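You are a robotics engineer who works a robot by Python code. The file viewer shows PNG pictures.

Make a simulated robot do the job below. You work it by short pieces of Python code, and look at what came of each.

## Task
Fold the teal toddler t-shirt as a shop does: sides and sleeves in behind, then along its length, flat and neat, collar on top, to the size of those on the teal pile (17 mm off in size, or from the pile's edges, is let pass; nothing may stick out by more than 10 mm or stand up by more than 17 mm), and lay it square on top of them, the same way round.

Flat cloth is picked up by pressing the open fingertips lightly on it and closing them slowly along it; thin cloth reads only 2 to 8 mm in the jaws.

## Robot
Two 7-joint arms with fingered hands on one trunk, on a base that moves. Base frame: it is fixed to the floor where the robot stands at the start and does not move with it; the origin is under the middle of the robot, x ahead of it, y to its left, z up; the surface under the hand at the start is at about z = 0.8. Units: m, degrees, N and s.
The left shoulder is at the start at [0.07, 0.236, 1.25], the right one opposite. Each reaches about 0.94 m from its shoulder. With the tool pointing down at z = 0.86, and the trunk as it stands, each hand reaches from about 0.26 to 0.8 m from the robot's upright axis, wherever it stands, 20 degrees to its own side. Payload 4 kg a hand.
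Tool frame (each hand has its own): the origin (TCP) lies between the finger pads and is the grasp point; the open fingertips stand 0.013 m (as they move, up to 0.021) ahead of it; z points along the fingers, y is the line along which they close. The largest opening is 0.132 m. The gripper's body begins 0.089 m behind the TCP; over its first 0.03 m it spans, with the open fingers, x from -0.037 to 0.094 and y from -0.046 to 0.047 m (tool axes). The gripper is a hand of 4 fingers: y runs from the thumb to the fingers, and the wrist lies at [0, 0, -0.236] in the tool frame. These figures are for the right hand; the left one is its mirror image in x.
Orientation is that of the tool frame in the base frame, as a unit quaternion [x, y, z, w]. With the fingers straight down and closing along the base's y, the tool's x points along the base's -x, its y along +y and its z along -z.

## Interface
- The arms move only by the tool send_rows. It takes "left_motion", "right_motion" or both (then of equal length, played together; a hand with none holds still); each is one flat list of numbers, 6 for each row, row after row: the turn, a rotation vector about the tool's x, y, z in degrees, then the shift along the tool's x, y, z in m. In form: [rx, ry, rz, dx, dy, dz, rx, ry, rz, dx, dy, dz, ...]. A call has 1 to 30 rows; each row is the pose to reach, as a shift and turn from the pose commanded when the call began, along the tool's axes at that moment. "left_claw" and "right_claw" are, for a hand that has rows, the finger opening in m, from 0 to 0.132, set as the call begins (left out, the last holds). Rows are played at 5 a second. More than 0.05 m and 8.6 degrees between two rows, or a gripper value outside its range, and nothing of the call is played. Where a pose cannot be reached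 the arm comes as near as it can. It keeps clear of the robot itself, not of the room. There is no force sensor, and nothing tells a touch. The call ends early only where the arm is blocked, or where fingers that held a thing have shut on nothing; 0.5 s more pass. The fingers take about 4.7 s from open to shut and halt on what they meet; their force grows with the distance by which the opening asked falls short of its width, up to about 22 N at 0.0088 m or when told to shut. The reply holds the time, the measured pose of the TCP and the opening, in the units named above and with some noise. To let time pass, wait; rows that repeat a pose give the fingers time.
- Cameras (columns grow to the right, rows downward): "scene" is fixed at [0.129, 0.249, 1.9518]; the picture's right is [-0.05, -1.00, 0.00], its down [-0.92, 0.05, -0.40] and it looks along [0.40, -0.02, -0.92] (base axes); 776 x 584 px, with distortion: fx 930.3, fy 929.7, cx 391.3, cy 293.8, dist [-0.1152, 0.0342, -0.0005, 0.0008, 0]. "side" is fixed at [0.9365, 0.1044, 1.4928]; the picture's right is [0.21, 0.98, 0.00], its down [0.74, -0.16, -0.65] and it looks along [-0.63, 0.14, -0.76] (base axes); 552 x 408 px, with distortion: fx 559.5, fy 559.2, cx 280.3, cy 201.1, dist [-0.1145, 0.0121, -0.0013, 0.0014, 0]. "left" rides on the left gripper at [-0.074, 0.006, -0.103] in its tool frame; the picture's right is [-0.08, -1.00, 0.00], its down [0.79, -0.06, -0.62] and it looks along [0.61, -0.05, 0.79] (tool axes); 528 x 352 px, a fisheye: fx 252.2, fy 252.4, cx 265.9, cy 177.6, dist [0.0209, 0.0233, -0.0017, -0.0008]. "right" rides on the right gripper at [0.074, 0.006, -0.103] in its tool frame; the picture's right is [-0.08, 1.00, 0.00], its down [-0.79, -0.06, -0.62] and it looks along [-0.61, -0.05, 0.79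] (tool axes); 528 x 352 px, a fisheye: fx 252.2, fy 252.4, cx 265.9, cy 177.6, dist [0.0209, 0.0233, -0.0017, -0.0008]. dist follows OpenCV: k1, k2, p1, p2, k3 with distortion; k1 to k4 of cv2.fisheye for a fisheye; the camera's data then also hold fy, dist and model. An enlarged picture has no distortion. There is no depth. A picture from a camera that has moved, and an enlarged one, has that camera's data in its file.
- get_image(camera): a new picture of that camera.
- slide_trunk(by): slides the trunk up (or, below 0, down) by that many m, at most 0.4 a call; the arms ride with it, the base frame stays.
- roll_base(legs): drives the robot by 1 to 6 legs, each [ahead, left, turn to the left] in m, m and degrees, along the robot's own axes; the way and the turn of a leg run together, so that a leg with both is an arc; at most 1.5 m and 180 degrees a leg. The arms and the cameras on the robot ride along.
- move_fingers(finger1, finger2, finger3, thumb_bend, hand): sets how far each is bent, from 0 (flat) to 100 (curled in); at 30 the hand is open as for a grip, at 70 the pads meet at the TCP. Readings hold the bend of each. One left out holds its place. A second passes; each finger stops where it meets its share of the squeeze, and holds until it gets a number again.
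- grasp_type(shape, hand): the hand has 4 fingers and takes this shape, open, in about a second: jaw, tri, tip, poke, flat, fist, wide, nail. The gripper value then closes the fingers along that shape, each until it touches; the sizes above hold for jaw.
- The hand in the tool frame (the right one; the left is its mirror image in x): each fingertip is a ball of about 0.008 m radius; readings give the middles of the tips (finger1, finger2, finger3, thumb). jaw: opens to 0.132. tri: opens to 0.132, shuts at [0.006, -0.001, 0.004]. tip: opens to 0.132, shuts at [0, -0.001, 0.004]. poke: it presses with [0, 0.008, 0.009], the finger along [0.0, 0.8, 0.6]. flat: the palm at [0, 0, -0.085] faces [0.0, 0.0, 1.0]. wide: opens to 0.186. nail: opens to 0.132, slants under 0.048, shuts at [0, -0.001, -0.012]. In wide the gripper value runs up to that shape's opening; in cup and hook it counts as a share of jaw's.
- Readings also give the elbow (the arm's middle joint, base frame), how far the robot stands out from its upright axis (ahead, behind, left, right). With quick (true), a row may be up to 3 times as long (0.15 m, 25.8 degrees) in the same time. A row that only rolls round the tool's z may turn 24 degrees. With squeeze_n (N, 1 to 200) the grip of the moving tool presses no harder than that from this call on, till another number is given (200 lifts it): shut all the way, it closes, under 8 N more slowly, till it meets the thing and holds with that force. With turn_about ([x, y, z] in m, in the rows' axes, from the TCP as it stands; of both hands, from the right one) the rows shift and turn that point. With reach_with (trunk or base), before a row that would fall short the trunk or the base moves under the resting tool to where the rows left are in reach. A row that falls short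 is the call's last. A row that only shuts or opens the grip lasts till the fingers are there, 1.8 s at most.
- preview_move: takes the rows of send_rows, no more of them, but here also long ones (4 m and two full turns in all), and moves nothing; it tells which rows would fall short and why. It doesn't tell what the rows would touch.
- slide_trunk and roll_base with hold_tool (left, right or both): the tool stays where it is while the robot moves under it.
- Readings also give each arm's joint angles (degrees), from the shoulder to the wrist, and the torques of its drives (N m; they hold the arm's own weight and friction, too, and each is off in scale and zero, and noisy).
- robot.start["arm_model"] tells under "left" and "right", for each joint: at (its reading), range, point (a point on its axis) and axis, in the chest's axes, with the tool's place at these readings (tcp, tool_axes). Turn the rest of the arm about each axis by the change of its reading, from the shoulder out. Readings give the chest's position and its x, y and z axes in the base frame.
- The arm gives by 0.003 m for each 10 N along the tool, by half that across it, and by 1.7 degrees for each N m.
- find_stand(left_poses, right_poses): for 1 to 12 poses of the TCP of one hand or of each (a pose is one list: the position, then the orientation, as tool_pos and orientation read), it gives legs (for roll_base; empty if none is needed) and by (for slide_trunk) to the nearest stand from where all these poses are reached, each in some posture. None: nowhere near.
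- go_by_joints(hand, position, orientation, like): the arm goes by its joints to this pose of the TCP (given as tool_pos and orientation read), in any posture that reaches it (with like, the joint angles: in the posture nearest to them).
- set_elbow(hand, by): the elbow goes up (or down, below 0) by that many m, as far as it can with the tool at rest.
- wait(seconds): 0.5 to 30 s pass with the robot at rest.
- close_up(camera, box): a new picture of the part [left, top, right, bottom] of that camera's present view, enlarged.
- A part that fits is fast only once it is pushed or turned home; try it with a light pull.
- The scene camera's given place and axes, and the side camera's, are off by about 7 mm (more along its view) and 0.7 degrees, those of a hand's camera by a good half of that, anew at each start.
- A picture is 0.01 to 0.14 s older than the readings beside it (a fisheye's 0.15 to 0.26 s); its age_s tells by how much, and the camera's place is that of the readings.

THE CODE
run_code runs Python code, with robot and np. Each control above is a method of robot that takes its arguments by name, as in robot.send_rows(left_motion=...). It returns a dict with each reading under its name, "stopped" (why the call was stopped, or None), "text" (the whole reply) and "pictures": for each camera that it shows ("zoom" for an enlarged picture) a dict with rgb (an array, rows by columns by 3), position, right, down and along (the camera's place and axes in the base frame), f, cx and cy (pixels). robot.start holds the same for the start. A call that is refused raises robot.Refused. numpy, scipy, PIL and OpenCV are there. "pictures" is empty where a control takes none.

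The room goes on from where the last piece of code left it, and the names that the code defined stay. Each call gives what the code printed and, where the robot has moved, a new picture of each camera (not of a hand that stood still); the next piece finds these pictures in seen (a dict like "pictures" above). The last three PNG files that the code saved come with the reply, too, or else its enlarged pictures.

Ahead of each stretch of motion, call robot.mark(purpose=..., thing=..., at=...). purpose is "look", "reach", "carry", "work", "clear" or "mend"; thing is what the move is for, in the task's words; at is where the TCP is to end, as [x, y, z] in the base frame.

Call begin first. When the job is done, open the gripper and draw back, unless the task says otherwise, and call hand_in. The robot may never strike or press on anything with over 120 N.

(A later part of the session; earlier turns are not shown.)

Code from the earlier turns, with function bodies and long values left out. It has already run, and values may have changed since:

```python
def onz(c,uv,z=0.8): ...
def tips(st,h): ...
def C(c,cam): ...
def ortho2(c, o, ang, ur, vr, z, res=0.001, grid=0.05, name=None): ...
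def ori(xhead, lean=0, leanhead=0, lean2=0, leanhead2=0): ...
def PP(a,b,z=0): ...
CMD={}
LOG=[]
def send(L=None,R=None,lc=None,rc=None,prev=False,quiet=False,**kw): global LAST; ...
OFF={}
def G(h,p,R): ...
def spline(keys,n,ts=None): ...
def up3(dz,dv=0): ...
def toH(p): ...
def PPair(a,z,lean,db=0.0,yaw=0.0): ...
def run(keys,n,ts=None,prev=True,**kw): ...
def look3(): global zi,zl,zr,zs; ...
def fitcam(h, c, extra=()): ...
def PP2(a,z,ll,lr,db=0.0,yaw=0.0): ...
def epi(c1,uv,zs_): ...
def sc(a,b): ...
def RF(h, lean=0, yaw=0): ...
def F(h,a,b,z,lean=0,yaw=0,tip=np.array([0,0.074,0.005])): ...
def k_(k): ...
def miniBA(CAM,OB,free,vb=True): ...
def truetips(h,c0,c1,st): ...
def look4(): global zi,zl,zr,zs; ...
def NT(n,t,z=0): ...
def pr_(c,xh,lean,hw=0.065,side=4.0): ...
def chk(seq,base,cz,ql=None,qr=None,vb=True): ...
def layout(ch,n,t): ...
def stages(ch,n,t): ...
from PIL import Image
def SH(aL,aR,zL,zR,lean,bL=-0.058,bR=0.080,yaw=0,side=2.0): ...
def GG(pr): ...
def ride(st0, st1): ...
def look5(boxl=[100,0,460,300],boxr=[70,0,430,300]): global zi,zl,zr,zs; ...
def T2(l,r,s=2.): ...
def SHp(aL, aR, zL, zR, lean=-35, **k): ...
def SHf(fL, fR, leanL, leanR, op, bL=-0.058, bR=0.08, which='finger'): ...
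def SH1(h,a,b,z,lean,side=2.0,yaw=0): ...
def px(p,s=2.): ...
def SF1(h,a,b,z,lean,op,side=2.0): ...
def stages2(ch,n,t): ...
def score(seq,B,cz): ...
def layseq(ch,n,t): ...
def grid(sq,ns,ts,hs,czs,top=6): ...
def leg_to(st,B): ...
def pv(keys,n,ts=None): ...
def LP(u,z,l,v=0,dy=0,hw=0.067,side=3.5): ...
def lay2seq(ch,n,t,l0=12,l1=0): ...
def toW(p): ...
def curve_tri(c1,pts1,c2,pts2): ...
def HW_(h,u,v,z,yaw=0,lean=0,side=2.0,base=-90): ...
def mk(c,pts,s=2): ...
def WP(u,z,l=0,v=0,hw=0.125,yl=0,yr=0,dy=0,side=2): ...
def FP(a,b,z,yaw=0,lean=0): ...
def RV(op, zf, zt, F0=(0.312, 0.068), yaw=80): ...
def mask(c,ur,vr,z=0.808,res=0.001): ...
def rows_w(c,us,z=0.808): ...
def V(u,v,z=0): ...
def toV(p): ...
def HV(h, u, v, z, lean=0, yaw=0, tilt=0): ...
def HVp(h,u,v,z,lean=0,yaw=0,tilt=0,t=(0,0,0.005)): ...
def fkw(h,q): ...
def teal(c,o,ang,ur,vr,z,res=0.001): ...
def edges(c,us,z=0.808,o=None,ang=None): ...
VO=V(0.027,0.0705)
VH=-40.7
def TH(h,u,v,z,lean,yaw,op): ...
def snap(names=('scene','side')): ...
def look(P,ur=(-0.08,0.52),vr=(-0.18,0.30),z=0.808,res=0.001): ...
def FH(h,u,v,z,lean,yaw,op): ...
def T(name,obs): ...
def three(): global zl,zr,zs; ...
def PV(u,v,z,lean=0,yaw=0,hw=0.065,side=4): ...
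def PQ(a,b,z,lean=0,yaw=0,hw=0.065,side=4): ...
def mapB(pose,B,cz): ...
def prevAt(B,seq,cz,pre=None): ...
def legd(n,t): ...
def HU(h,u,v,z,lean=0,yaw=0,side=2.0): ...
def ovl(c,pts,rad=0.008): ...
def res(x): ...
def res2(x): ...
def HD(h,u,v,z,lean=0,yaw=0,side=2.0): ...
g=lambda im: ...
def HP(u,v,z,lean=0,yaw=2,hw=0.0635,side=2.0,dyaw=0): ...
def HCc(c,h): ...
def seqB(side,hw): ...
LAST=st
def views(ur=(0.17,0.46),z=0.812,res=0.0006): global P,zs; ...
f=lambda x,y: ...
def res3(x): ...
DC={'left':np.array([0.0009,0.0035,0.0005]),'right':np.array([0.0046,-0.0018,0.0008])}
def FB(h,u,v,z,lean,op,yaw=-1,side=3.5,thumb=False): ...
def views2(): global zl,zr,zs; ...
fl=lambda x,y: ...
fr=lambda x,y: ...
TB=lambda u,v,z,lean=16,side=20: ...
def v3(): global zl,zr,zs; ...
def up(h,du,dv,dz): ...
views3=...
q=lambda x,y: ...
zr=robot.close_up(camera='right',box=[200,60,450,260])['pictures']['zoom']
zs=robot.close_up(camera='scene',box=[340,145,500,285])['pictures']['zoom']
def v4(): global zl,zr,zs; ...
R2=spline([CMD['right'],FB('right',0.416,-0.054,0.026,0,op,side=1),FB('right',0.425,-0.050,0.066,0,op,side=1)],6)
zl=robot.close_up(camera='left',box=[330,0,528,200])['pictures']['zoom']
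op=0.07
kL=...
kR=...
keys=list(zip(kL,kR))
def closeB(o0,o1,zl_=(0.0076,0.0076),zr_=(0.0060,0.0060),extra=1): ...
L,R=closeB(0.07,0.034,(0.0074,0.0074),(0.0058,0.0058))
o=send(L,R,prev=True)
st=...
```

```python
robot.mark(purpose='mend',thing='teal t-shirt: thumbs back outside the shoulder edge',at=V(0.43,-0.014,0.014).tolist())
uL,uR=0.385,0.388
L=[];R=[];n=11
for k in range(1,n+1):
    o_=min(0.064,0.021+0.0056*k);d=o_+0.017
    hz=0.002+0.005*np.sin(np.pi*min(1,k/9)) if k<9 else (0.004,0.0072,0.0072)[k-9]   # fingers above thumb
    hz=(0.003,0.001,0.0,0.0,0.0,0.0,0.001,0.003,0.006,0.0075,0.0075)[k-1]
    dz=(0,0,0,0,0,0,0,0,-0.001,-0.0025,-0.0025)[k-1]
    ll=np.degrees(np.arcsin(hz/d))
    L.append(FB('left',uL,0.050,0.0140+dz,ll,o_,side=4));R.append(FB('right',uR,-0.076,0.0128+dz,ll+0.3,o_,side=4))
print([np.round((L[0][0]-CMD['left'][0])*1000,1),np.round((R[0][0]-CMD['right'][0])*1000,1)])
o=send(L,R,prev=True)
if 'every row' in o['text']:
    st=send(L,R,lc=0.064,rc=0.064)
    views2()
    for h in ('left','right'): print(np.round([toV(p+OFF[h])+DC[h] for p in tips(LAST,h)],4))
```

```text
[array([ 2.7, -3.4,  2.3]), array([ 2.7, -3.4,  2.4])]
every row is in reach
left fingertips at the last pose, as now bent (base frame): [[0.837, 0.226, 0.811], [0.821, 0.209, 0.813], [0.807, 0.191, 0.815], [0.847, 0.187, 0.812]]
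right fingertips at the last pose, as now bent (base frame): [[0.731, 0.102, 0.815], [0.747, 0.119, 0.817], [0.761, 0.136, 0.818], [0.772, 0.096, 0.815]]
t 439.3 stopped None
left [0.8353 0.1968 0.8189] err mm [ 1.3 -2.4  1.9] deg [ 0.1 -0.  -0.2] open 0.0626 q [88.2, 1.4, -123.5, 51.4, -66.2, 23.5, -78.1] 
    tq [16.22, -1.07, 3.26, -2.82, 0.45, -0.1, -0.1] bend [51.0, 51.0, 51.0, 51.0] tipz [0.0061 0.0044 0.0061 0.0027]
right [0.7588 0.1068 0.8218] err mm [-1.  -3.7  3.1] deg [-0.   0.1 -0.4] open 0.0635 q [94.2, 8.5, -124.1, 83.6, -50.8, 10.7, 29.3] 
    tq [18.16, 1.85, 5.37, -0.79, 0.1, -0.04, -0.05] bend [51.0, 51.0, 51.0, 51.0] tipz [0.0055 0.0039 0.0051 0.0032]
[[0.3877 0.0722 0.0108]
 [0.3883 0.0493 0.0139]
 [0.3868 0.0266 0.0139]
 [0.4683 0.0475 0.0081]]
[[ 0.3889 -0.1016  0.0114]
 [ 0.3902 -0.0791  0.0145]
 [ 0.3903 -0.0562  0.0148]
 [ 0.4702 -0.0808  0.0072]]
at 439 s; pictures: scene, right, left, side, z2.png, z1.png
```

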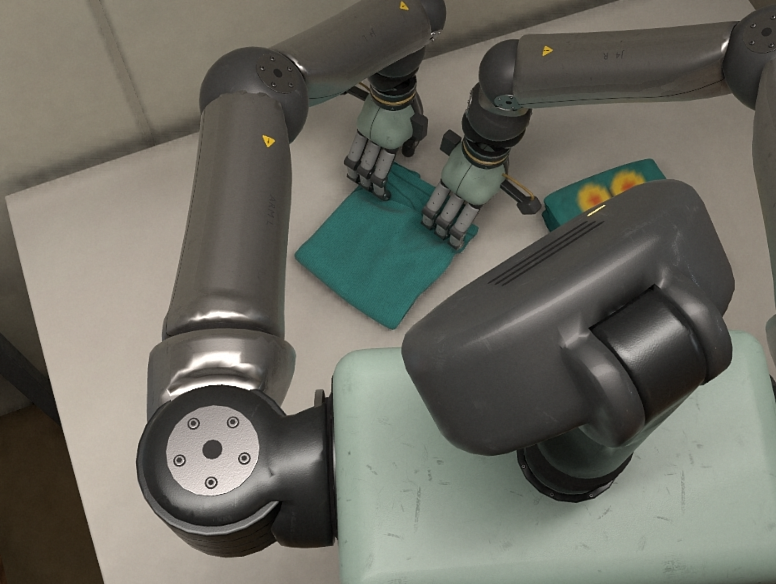

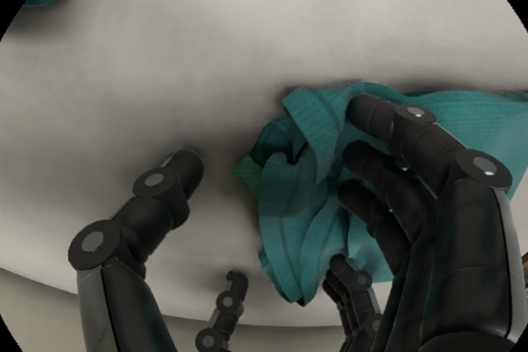

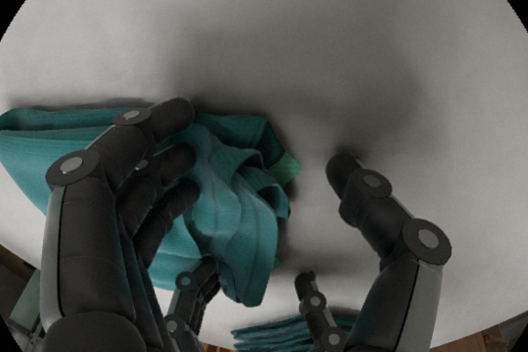

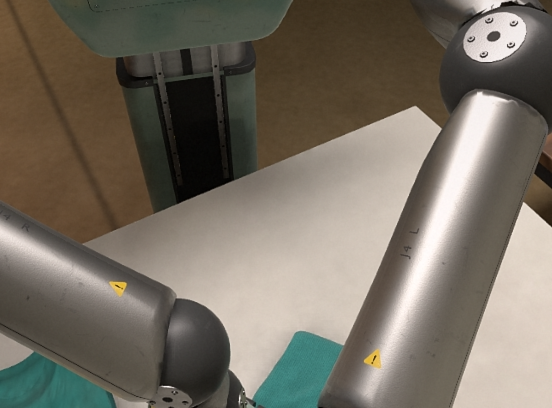

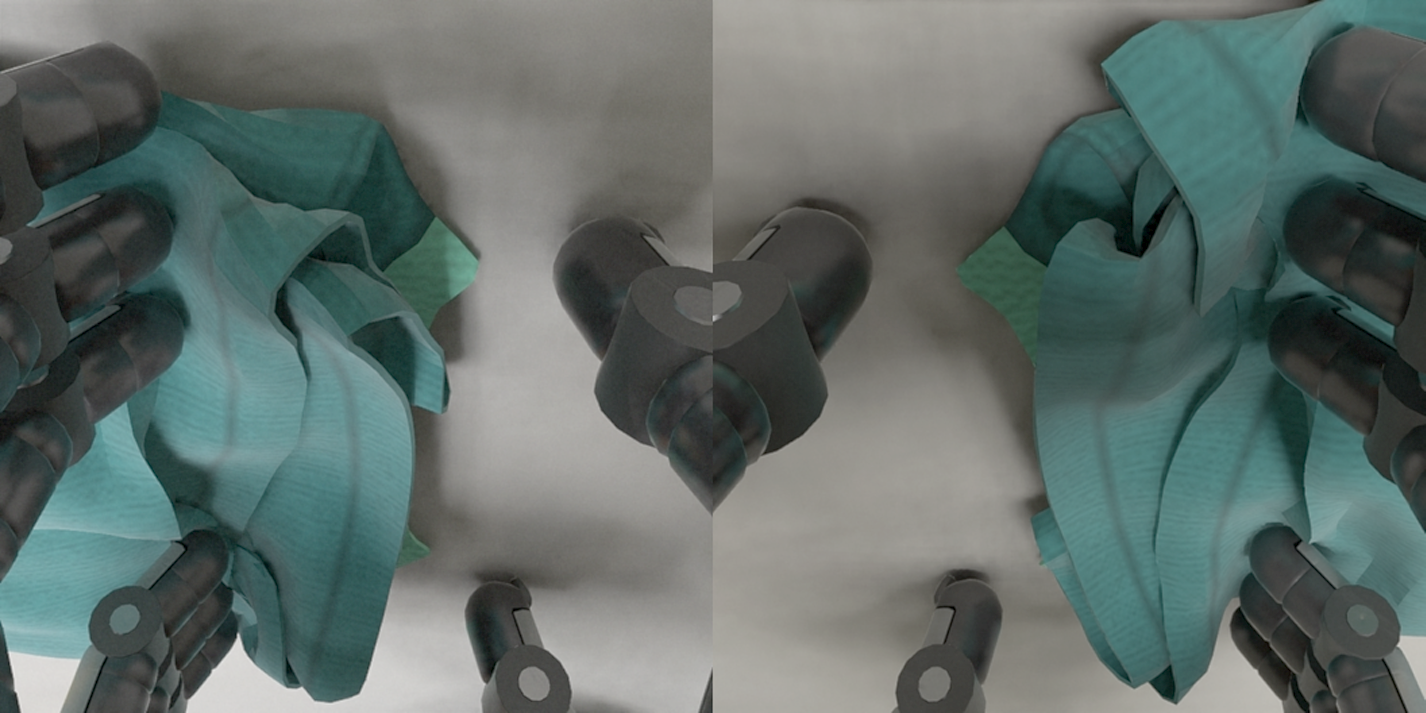

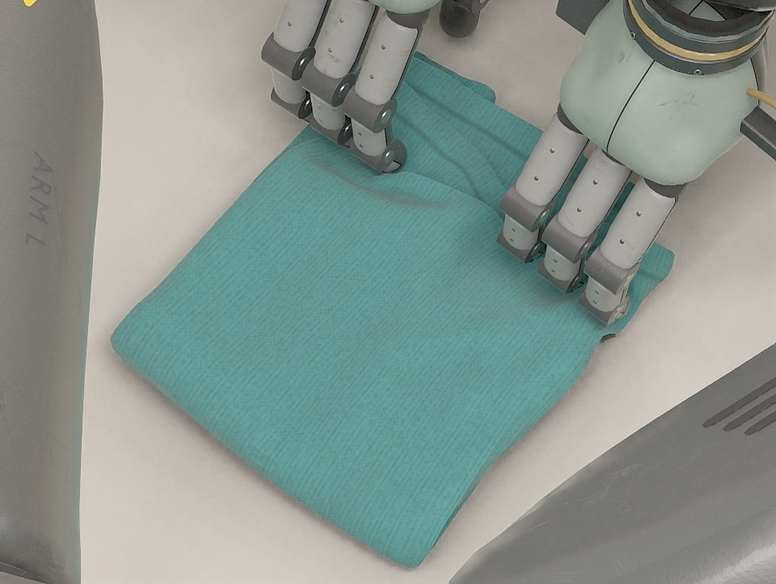

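```python
robot.mark(purpose='carry',thing='folded teal t-shirt',at=PP(-0.10,0,0.03).tolist())
def closeC(o0,o1,zl_,zr_,hz=0.0076,extra=0):
    L=[];R=[];n=int(np.ceil((o0-o1)/0.0056))
    for k in range(1,n+1+extra):
        o_=max(o1,o0-0.0056*k);d=o_+0.017
        ll=np.degrees(np.arcsin(min(hz/d,0.26)));lr=np.degrees(np.arcsin(min((hz+0.0005)/d,0.29)))
        L.append(FB('left',uL+d*np.cos(np.radians(ll)),0.050,zl_,ll,o_,side=3.5,thumb=True))
        R.append(FB('right',uR+d*np.cos(np.radians(lr)),-0.076,zr_,lr,o_,side=3.5,thumb=True))
    print([np.round((L[0][0]-CMD['left'][0])*1000,1),np.round((R[0][0]-CMD['right'][0])*1000,1)])
    return L,R
L,R=closeC(0.064,0.020,0.0032,0.0018)
o=send(L,R,prev=True)
if 'every row' in o['text']:
    st=send(L,R,lc=0.028,rc=0.028)
    views2()
    for h in ('left','right'): print(np.round([toV(p+OFF[h])+DC[h] for p in tips(LAST,h)],4))
```

```text
[array([-1.4,  2.8, -1.7]), array([-1.2,  3. , -1.5])]
every row is in reach
left fingertips at the last pose, as now bent (base frame): [[0.803, 0.257, 0.815], [0.789, 0.239, 0.817], [0.773, 0.222, 0.818], [0.848, 0.186, 0.802]]
right fingertips at the last pose, as now bent (base frame): [[0.698, 0.132, 0.82], [0.714, 0.149, 0.821], [0.73, 0.166, 0.823], [0.773, 0.096, 0.806]]
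t 441.4 stopped None
left [0.8209 0.2106 0.8169] err mm [ 2.9 -3.5  1.6] deg [ 0.5 -0.1 -0.1] open 0.0211 q [87.4, -3.4, -128.3, 45.1, -71.4, 29.1, -80.8] 
    tq [15.41, -0.37, 2.15, -2.79, -0.59, -0.18, -0.04] bend [66.0, 66.0, 66.0, 64.0] tipz [0.0041 0.0038 0.005  0.001 ]
right [0.745  0.1202 0.8209] err mm [ 1.1 -5.4  3.6] deg [ 0.2 -0.1 -0.3] open 0.017 q [92.3, 9.6, -122.3, 81.7, -49.6, 16.2, 27.4] 
    tq [16.92, 0.7, 5.63, 0.35, 0.28, 0.25, -0.01] bend [67.0, 67.0, 67.0, 65.0] tipz [0.0041 0.0041 0.0028 0.0015]
[[0.3925 0.0729 0.0106]
 [0.3915 0.0495 0.0123]
 [0.3914 0.0269 0.0122]
 [0.4228 0.0493 0.0084]]
[[ 0.3956 -0.1022  0.0111]
 [ 0.397  -0.0783  0.0124]
 [ 0.3974 -0.0556  0.0153]
 [ 0.4239 -0.0797  0.009 ]]
at 442 s; pictures: scene, right, left, side, z2.png, z1.png
```

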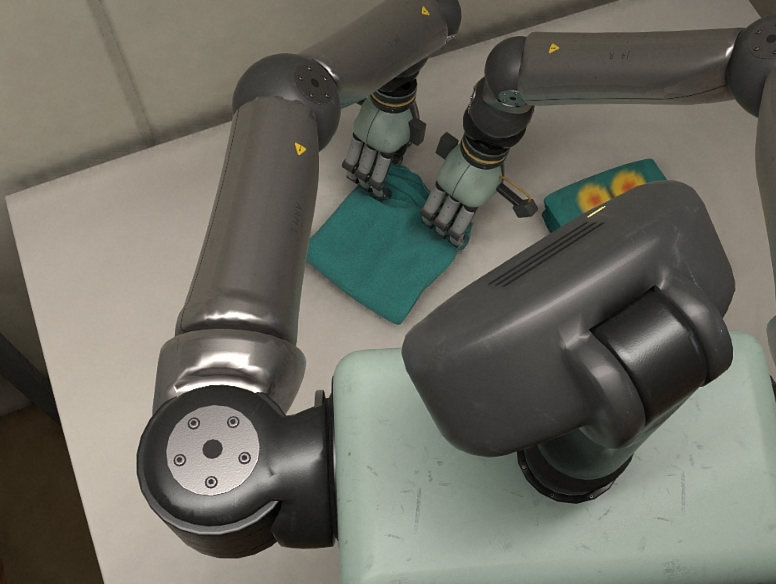

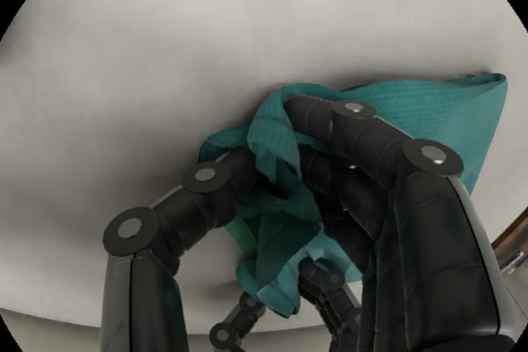

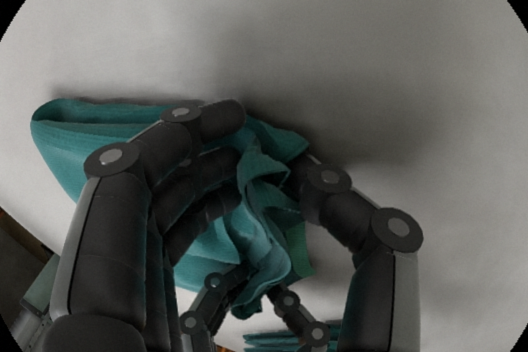

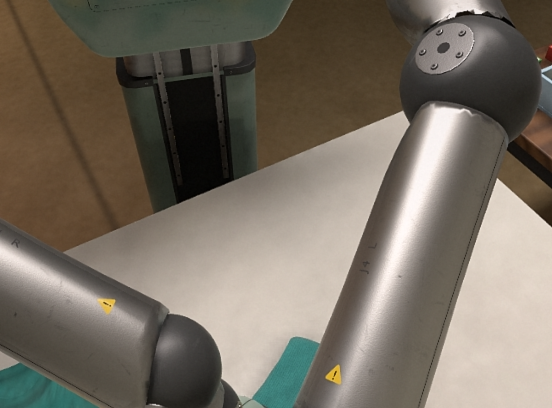

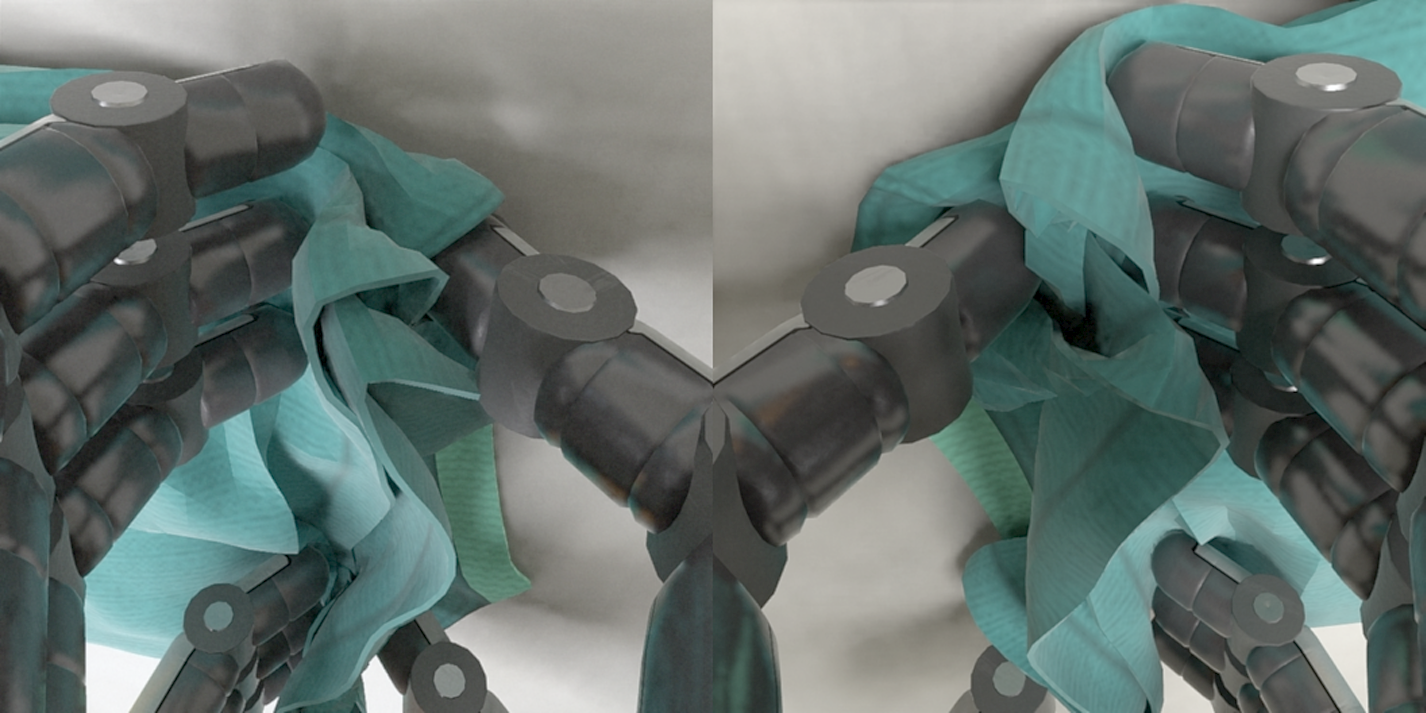

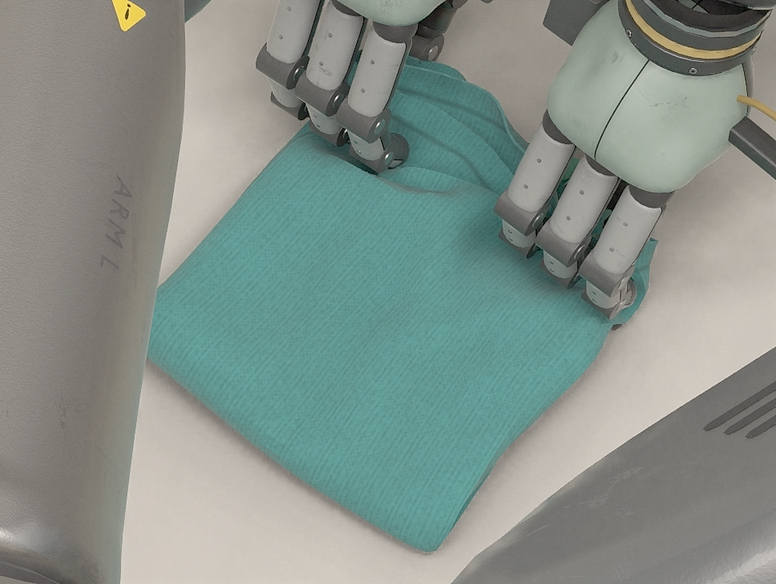

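```python
cl=HCc(zl,'left');cr=HCc(zr,'right')
for nm,c,uv in [('near tip',cl,fl(531,588)),('near collar outer',cl,fl(487,602)),('collar mid',cl,fl(495,480)),('far shoulder corner',cl,fl(503,203)),('near sh corner',cr,fr(885,168)),('collar r',cr,fr(975,490))]:
    print(nm,[np.round(toV(onz(c,uv,0.804+z)[0]),4) for z in (0.003,0.008,0.016)])
zl2=robot.close_up(camera='left',box=[220,100,340,220])['pictures']['zoom']
zr2=robot.close_up(camera='right',box=[185,100,305,220])['pictures']['zoom']
zl3=robot.close_up(camera='left',box=[220,220,340,340])['pictures']['zoom']
zr3=robot.close_up(camera='right',box=[195,220,315,340])['pictures']['zoom']
g2=lambda im:(255*(im/255.)**0.5).astype(np.uint8)
Image.fromarray(g2(np.vstack([np.hstack([zl2['rgb'],zr2['rgb']]),np.hstack([zl3['rgb'],zr3['rgb']])]))).save('z1.png')
```

```text
near tip [array([ 0.4574, -0.0616,  0.003 ]), array([ 0.4558, -0.0528,  0.008 ]), array([ 0.4534, -0.0386,  0.016 ])]
near collar outer [array([ 0.4475, -0.0747,  0.003 ]), array([ 0.4464, -0.0652,  0.008 ]), array([ 0.4447, -0.0501,  0.016 ])]
collar mid [array([ 0.44  , -0.0179,  0.003 ]), array([ 0.4393, -0.0112,  0.008 ]), array([ 0.4382, -0.0003,  0.016 ])]
far shoulder corner [array([0.4282, 0.0578, 0.003 ]), array([0.4281, 0.0611, 0.008 ]), array([0.4278, 0.0662, 0.016 ])]
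near sh corner [array([ 0.4358, -0.0942,  0.003 ]), array([ 0.4353, -0.097 ,  0.008 ]), array([ 0.4345, -0.1016,  0.016 ])]
collar r [array([ 0.4369, -0.0048,  0.003 ]), array([ 0.4363, -0.0119,  0.008 ]), array([ 0.4355, -0.0234,  0.016 ])]
at 442 s; pictures: z1.png
```

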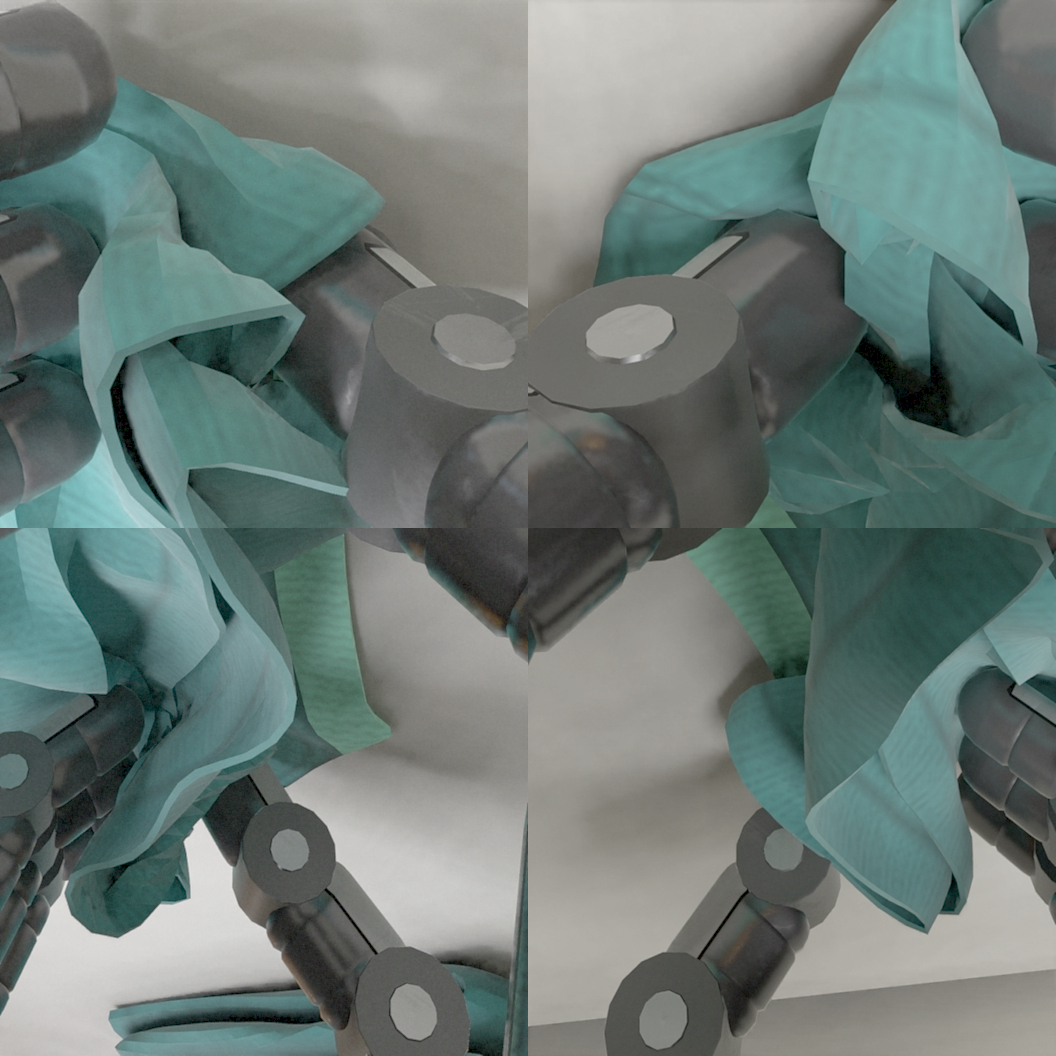

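```python
robot.mark(purpose='mend',thing='teal t-shirt: grip the open end with upright thumbs',at=V(0.40,-0.014,0.05).tolist())
keys=[(FB('left',0.389,0.050,0.024,7,0.02),FB('right',0.393,-0.076,0.024,7,0.017))]
st=run(keys,4,quiet=True)
for h in ('left','right'):
    st=robot.move_fingers(finger1=73,finger2=73,finger3=73,thumb_bend=43,hand=h);LAST=st
    print(h,st[h+'_bend'],st[h+'_fingertips'])
keys=[(up('left',0,0,0.034),up('right',0,0,0.034))]
st=run(keys,5)
views3()
```

```text
left [73.0, 73.0, 73.0, 45.0] [[-0.0225, 0.0028, 0.0028], [0.0002, 0.0035, 0.0007], [0.0232, 0.0033, 0.0017], [-0.001, -0.0529, 0.0039]]
right [73.0, 73.0, 73.0, 47.0] [[0.0234, 0.0031, 0.0012], [-0.0002, 0.0031, 0.0019], [-0.0228, 0.0027, 0.0018], [-0.0003, -0.0502, 0.004]]
t 448.0 stopped None
left [0.821  0.2092 0.8634] err mm [ 0.3 -1.8 -1.6] deg [ 0.3  0.1 -0.1] open 0.0462 q [93.6, 5.7, -120.5, 61.2, -71.0, 22.2, -75.4] 
    tq [18.82, -0.47, 4.6, -3.27, -0.36, 0.2, -0.11] bend [73.0, 73.0, 73.0, 45.0] tipz [0.0028 0.0009 0.0017 0.0033]
right [0.7464 0.1193 0.8689] err mm [ 0.2 -3.4  0.6] deg [-0.2  0.2 -0.4] open 0.0459 q [98.3, 9.6, -119.8, 88.3, -55.2, 13.0, 32.4] 
    tq [20.75, 1.08, 7.75, -0.91, 0.44, 0.24, -0.02] bend [73.0, 73.0, 73.0, 45.0] tipz [0.0012 0.0019 0.0018 0.004 ]
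[[0.406  0.0711 0.0554]
 [0.4067 0.0486 0.0585]
 [0.4051 0.0256 0.0592]
 [0.4627 0.0468 0.049 ]]
[[ 0.4084 -0.1023  0.0594]
 [ 0.4091 -0.0787  0.06  ]
 [ 0.4102 -0.0562  0.0613]
 [ 0.4642 -0.0801  0.0511]]
at 448 s; pictures: scene, right, left, side, z2.png, z1.png
```

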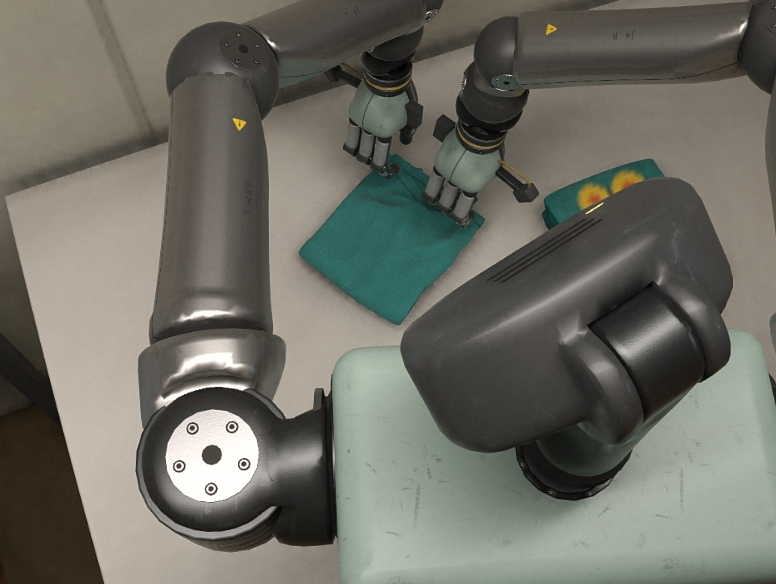

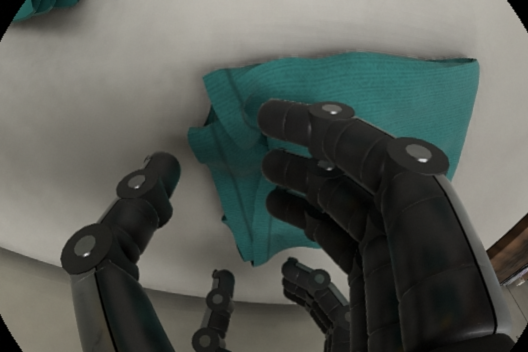

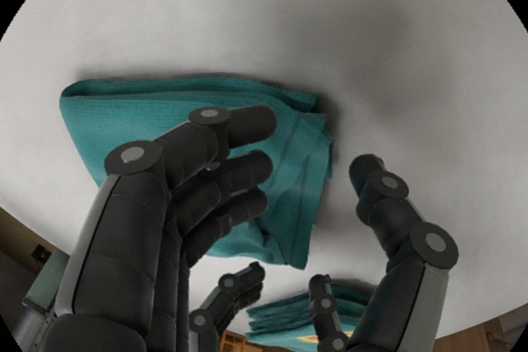

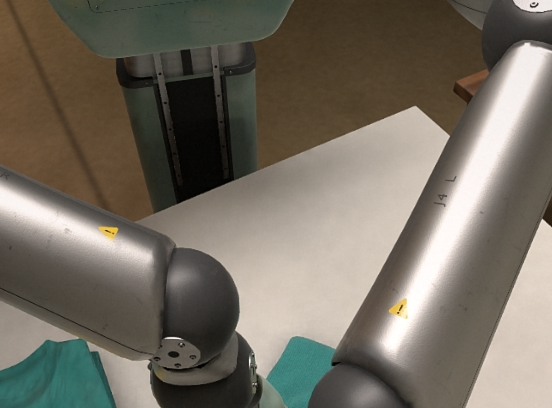

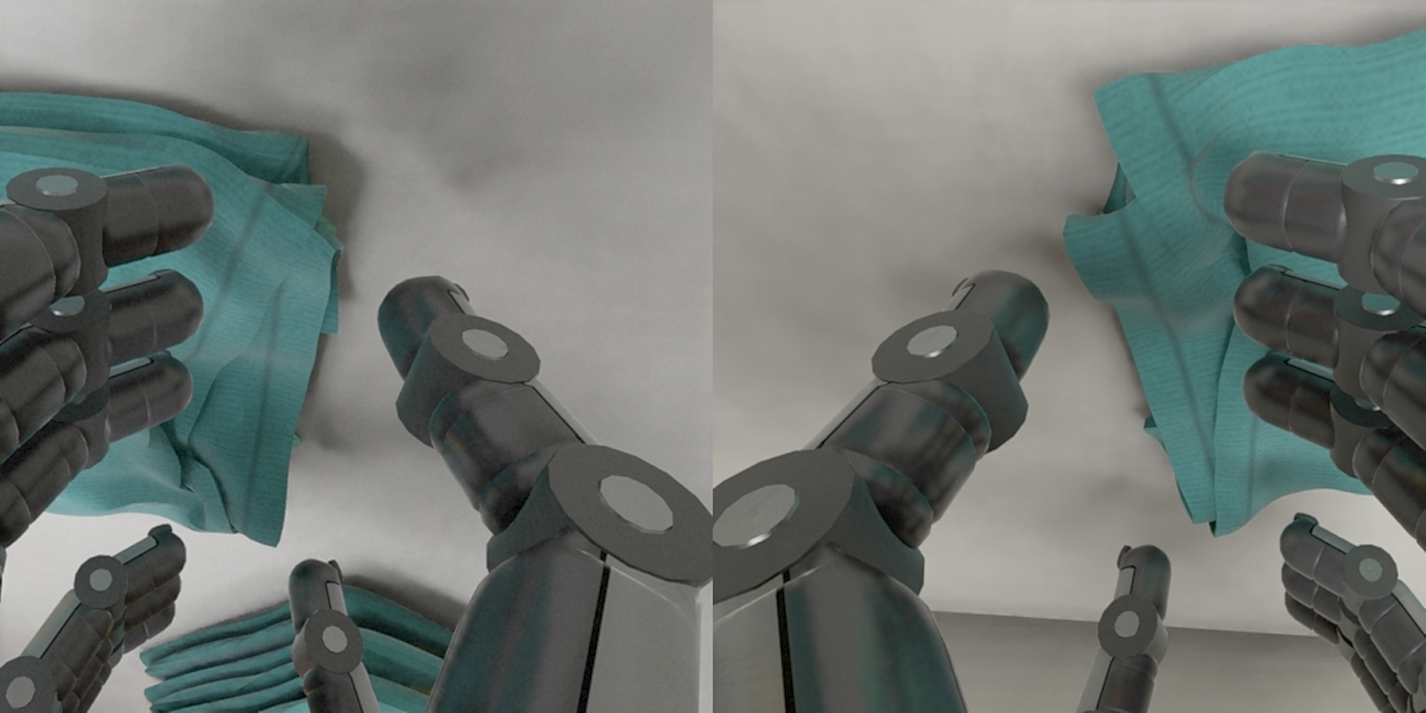

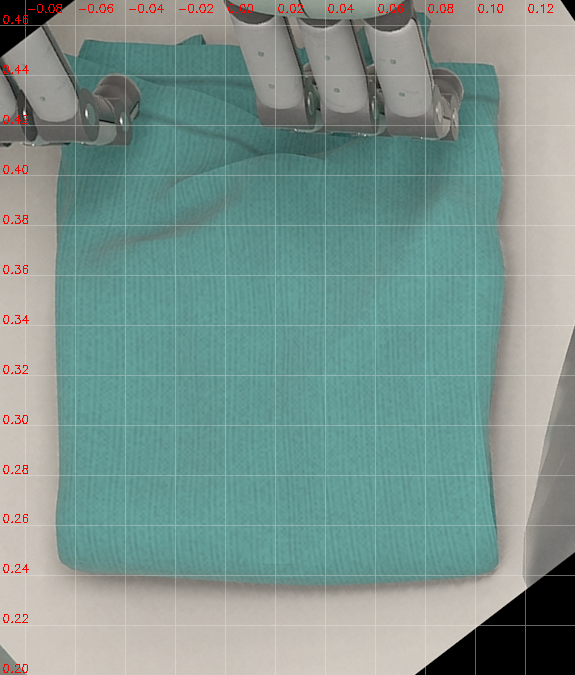

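```python
views2()
zsd=robot.close_up(camera='side',box=[250,130,552,350])['pictures']['zoom']
Image.fromarray(g(zsd['rgb'])).save('z3.png')
for h in ('left','right'): print(np.round([toV(p+OFF[h])+DC[h] for p in tips(LAST,h)],4))
```

```text
[[0.406  0.0711 0.0554]
 [0.4067 0.0486 0.0585]
 [0.4051 0.0256 0.0592]
 [0.4627 0.0468 0.049 ]]
[[ 0.4084 -0.1023  0.0594]
 [ 0.4091 -0.0787  0.06  ]
 [ 0.4102 -0.0562  0.0613]
 [ 0.4642 -0.0801  0.0511]]
at 448 s; pictures: z2.png, z1.png, z3.png
```

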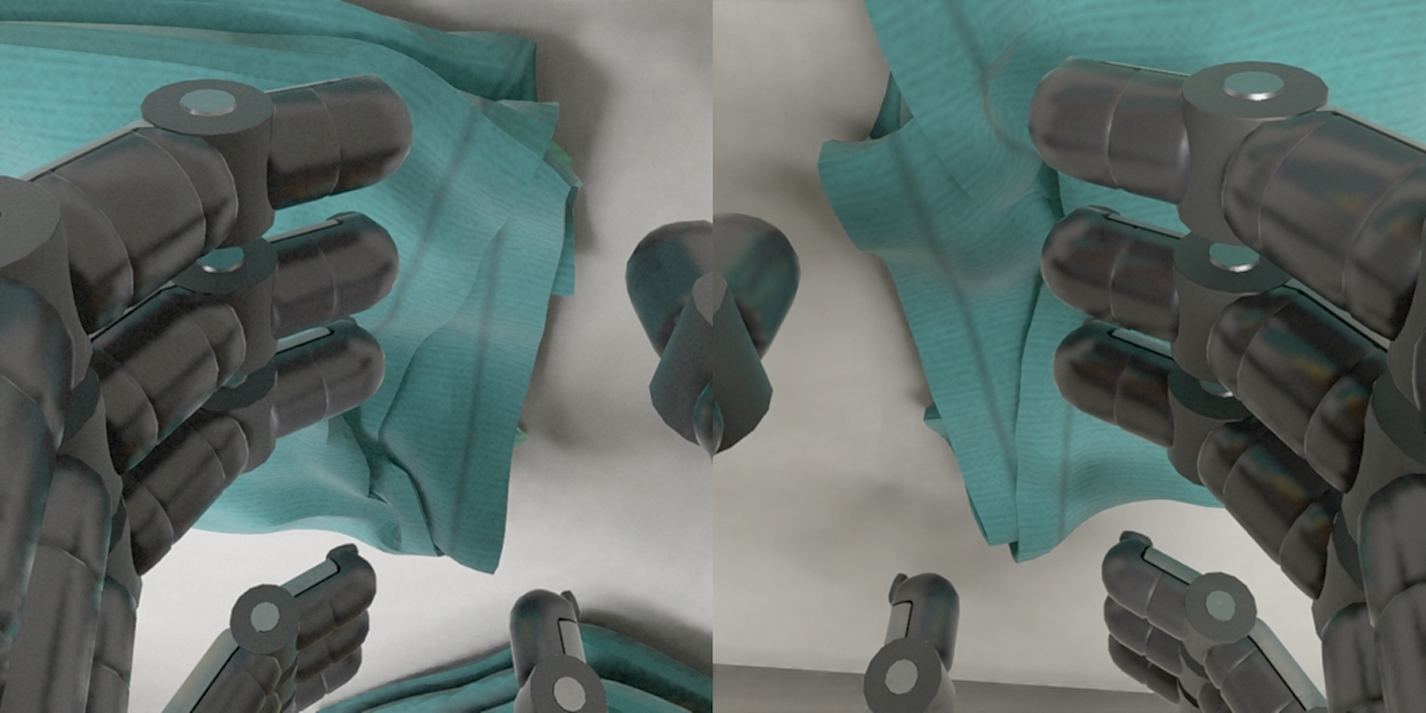

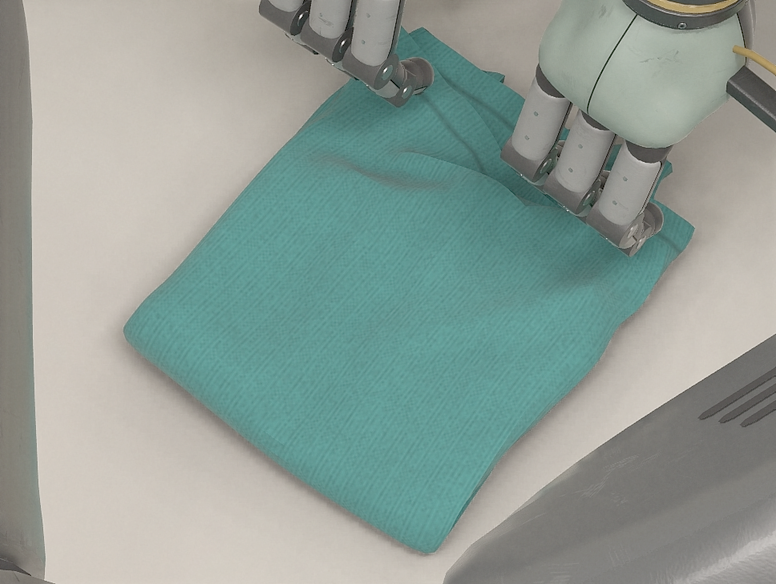

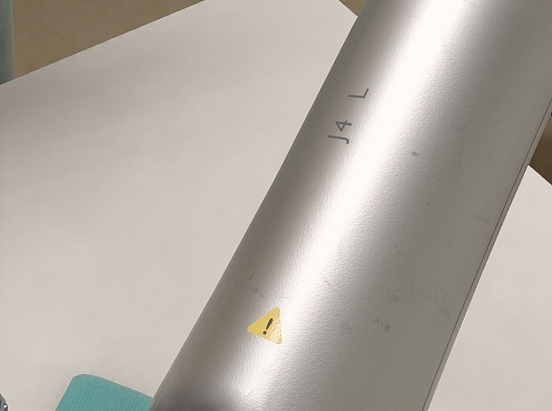

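```python
S=snap(('scene','left','right'))
Image.fromarray(g(S['scene']['rgb'])).save('z1.png')
ims=[]
for h in ('left','right'):
    c=HCc(S[h],h)
    ims.append(g(ortho2(c,VO,VH,(0.36,0.49),(-0.10,0.14),0.804+0.005,0.0003,0.02)))
Image.fromarray(np.vstack(ims)).save('z2.png')
```

```text
at 448 s; pictures: z1.png, z2.png
```

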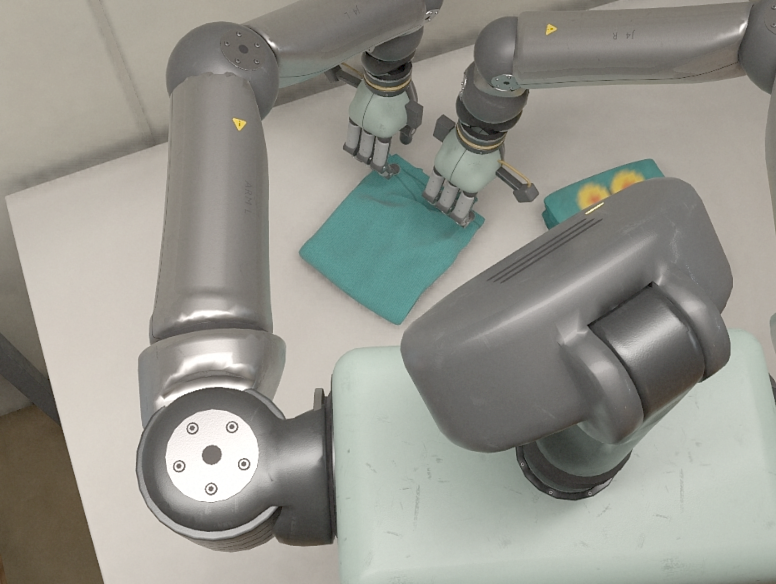

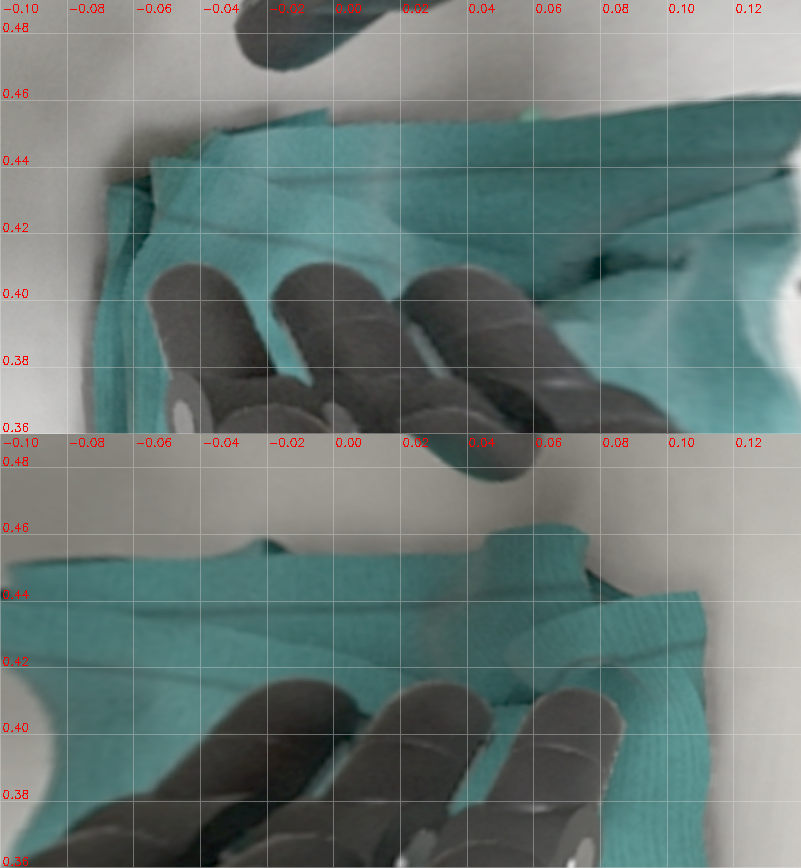

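```python
rows=[]
for st in LOG+[LAST]:
    for h in ('left','right'):
        if h+'_bend' in st:
            b=st[h+'_bend'];t=np.array(st[h+'_fingertips'])
            rows.append((b[3],t[3,1],t[3,2],b[1],t[1,1],t[1,2]))
rows=np.array(rows)
for lo in range(28,80,3):
    m=(rows[:,0]>=lo)&(rows[:,0]<lo+3);m2=(rows[:,3]>=lo)&(rows[:,3]<lo+3)
    print(lo,m.sum(),np.round(np.median(rows[m,:3],0),4) if m.any() else None,'|',m2.sum(),np.round(np.median(rows[m2,3:],0),4) if m2.any() else None)
```

```text
28 17 [30.     -0.0759  0.0039] | 17 [30.      0.0741  0.0048]
31 0 None | 0 None
34 1 [34.     -0.07    0.0034] | 1 [34.      0.0684  0.0046]
37 4 [37.     -0.0646  0.0038] | 4 [37.      0.062   0.0049]
40 2 [40.     -0.0591  0.0039] | 2 [40.      0.0574  0.0058]
43 4 [45.     -0.0537  0.0036] | 0 None
46 0 None | 0 None
49 10 [49.     -0.0435  0.0038] | 10 [49.      0.0433  0.0048]
52 15 [53.     -0.0378  0.0038] | 13 [53.      0.0361  0.0052]
55 57 [56.     -0.0325  0.0034] | 56 [56.      0.0307  0.0048]
58 30 [60.     -0.0269  0.0042] | 33 [59.      0.0251  0.005 ]
61 5 [61.     -0.0235  0.0036] | 5 [61.      0.0229  0.0054]
64 12 [64.     -0.0166  0.0029] | 50 [65.      0.0141  0.0078]
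67 17 [68.     -0.0112  0.002 ] | 58 [68.      0.0106  0.007 ]
70 54 [70.     -0.0056  0.0022] | 7 [70.      0.0058  0.0069]
73 28 [73.     -0.0018  0.0008] | 4 [73.      0.0026  0.0014]
76 0 None | 0 None
79 1 [80.      0.0037 -0.0009] | 0 None
at 448 s; pictures: none, as the robot has not moved
```

```python
def TH(h,u,v,z,lean,t=(0,-0.0537,0.0037),yaw=-1,side=3.5):
    xh=VH-90+yaw;R=ori(xh,lean,xh+90,side,xh+(180 if h=='left' else 0));d=DC[h]
    return G(h,V(u-d[0],v-d[1],z-d[2])-R.apply(t),R)
def tp():
    for h in ('left','right'): print(h,np.round([toV(p+OFF[h])+DC[h] for p in tips(LAST,h)],4).tolist())
k1=(TH('left',0.441,0.047,0.032,4.5),TH('right',0.443,-0.079,0.032,4.5))
k2=(TH('left',0.437,0.047,0.016,4),TH('right',0.439,-0.079,0.016,4))
robot.mark(purpose='reach',thing='teal t-shirt, collar end',at=[float(x) for x in k2[1][0]])
st=run([k1,k2],7)
tp();views2()
```

```text
t 450.3 stopped None
left [0.8015 0.2241 0.8264] err mm [-0.  -1.1 -1.3] deg [ 0.4 -0.1 -0.2] open 0.0465 q [91.6, 12.3, -120.7, 71.5, -64.3, 14.9, -70.9] 
    tq [18.56, 0.0, 5.24, -2.29, -0.13, 0.15, -0.08] bend [73.0, 73.0, 73.0, 44.0] tipz [0.0028 0.0009 0.0017 0.0033]
right [0.7264 0.1346 0.8312] err mm [-0.3 -2.7  0.4] deg [-0.4  0.2 -0.5] open 0.0462 q [95.2, 5.6, -121.8, 89.0, -53.9, 6.7, 36.3] 
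    tq [20.37, 1.59, 7.47, -0.27, 0.48, 0.17, -0.01] bend [73.0, 73.0, 73.0, 45.0] tipz [0.0012 0.0019 0.0018 0.004 ]
left [[0.3818, 0.0697, 0.0183], [0.3822, 0.0471, 0.0214], [0.3806, 0.0242, 0.022], [0.4387, 0.0453, 0.0149]]
right [[0.3834, -0.1037, 0.0216], [0.384, -0.0801, 0.0221], [0.3851, -0.0576, 0.0234], [0.4395, -0.0816, 0.0162]]
at 450 s; pictures: scene, right, left, side, z2.png, z1.png
```

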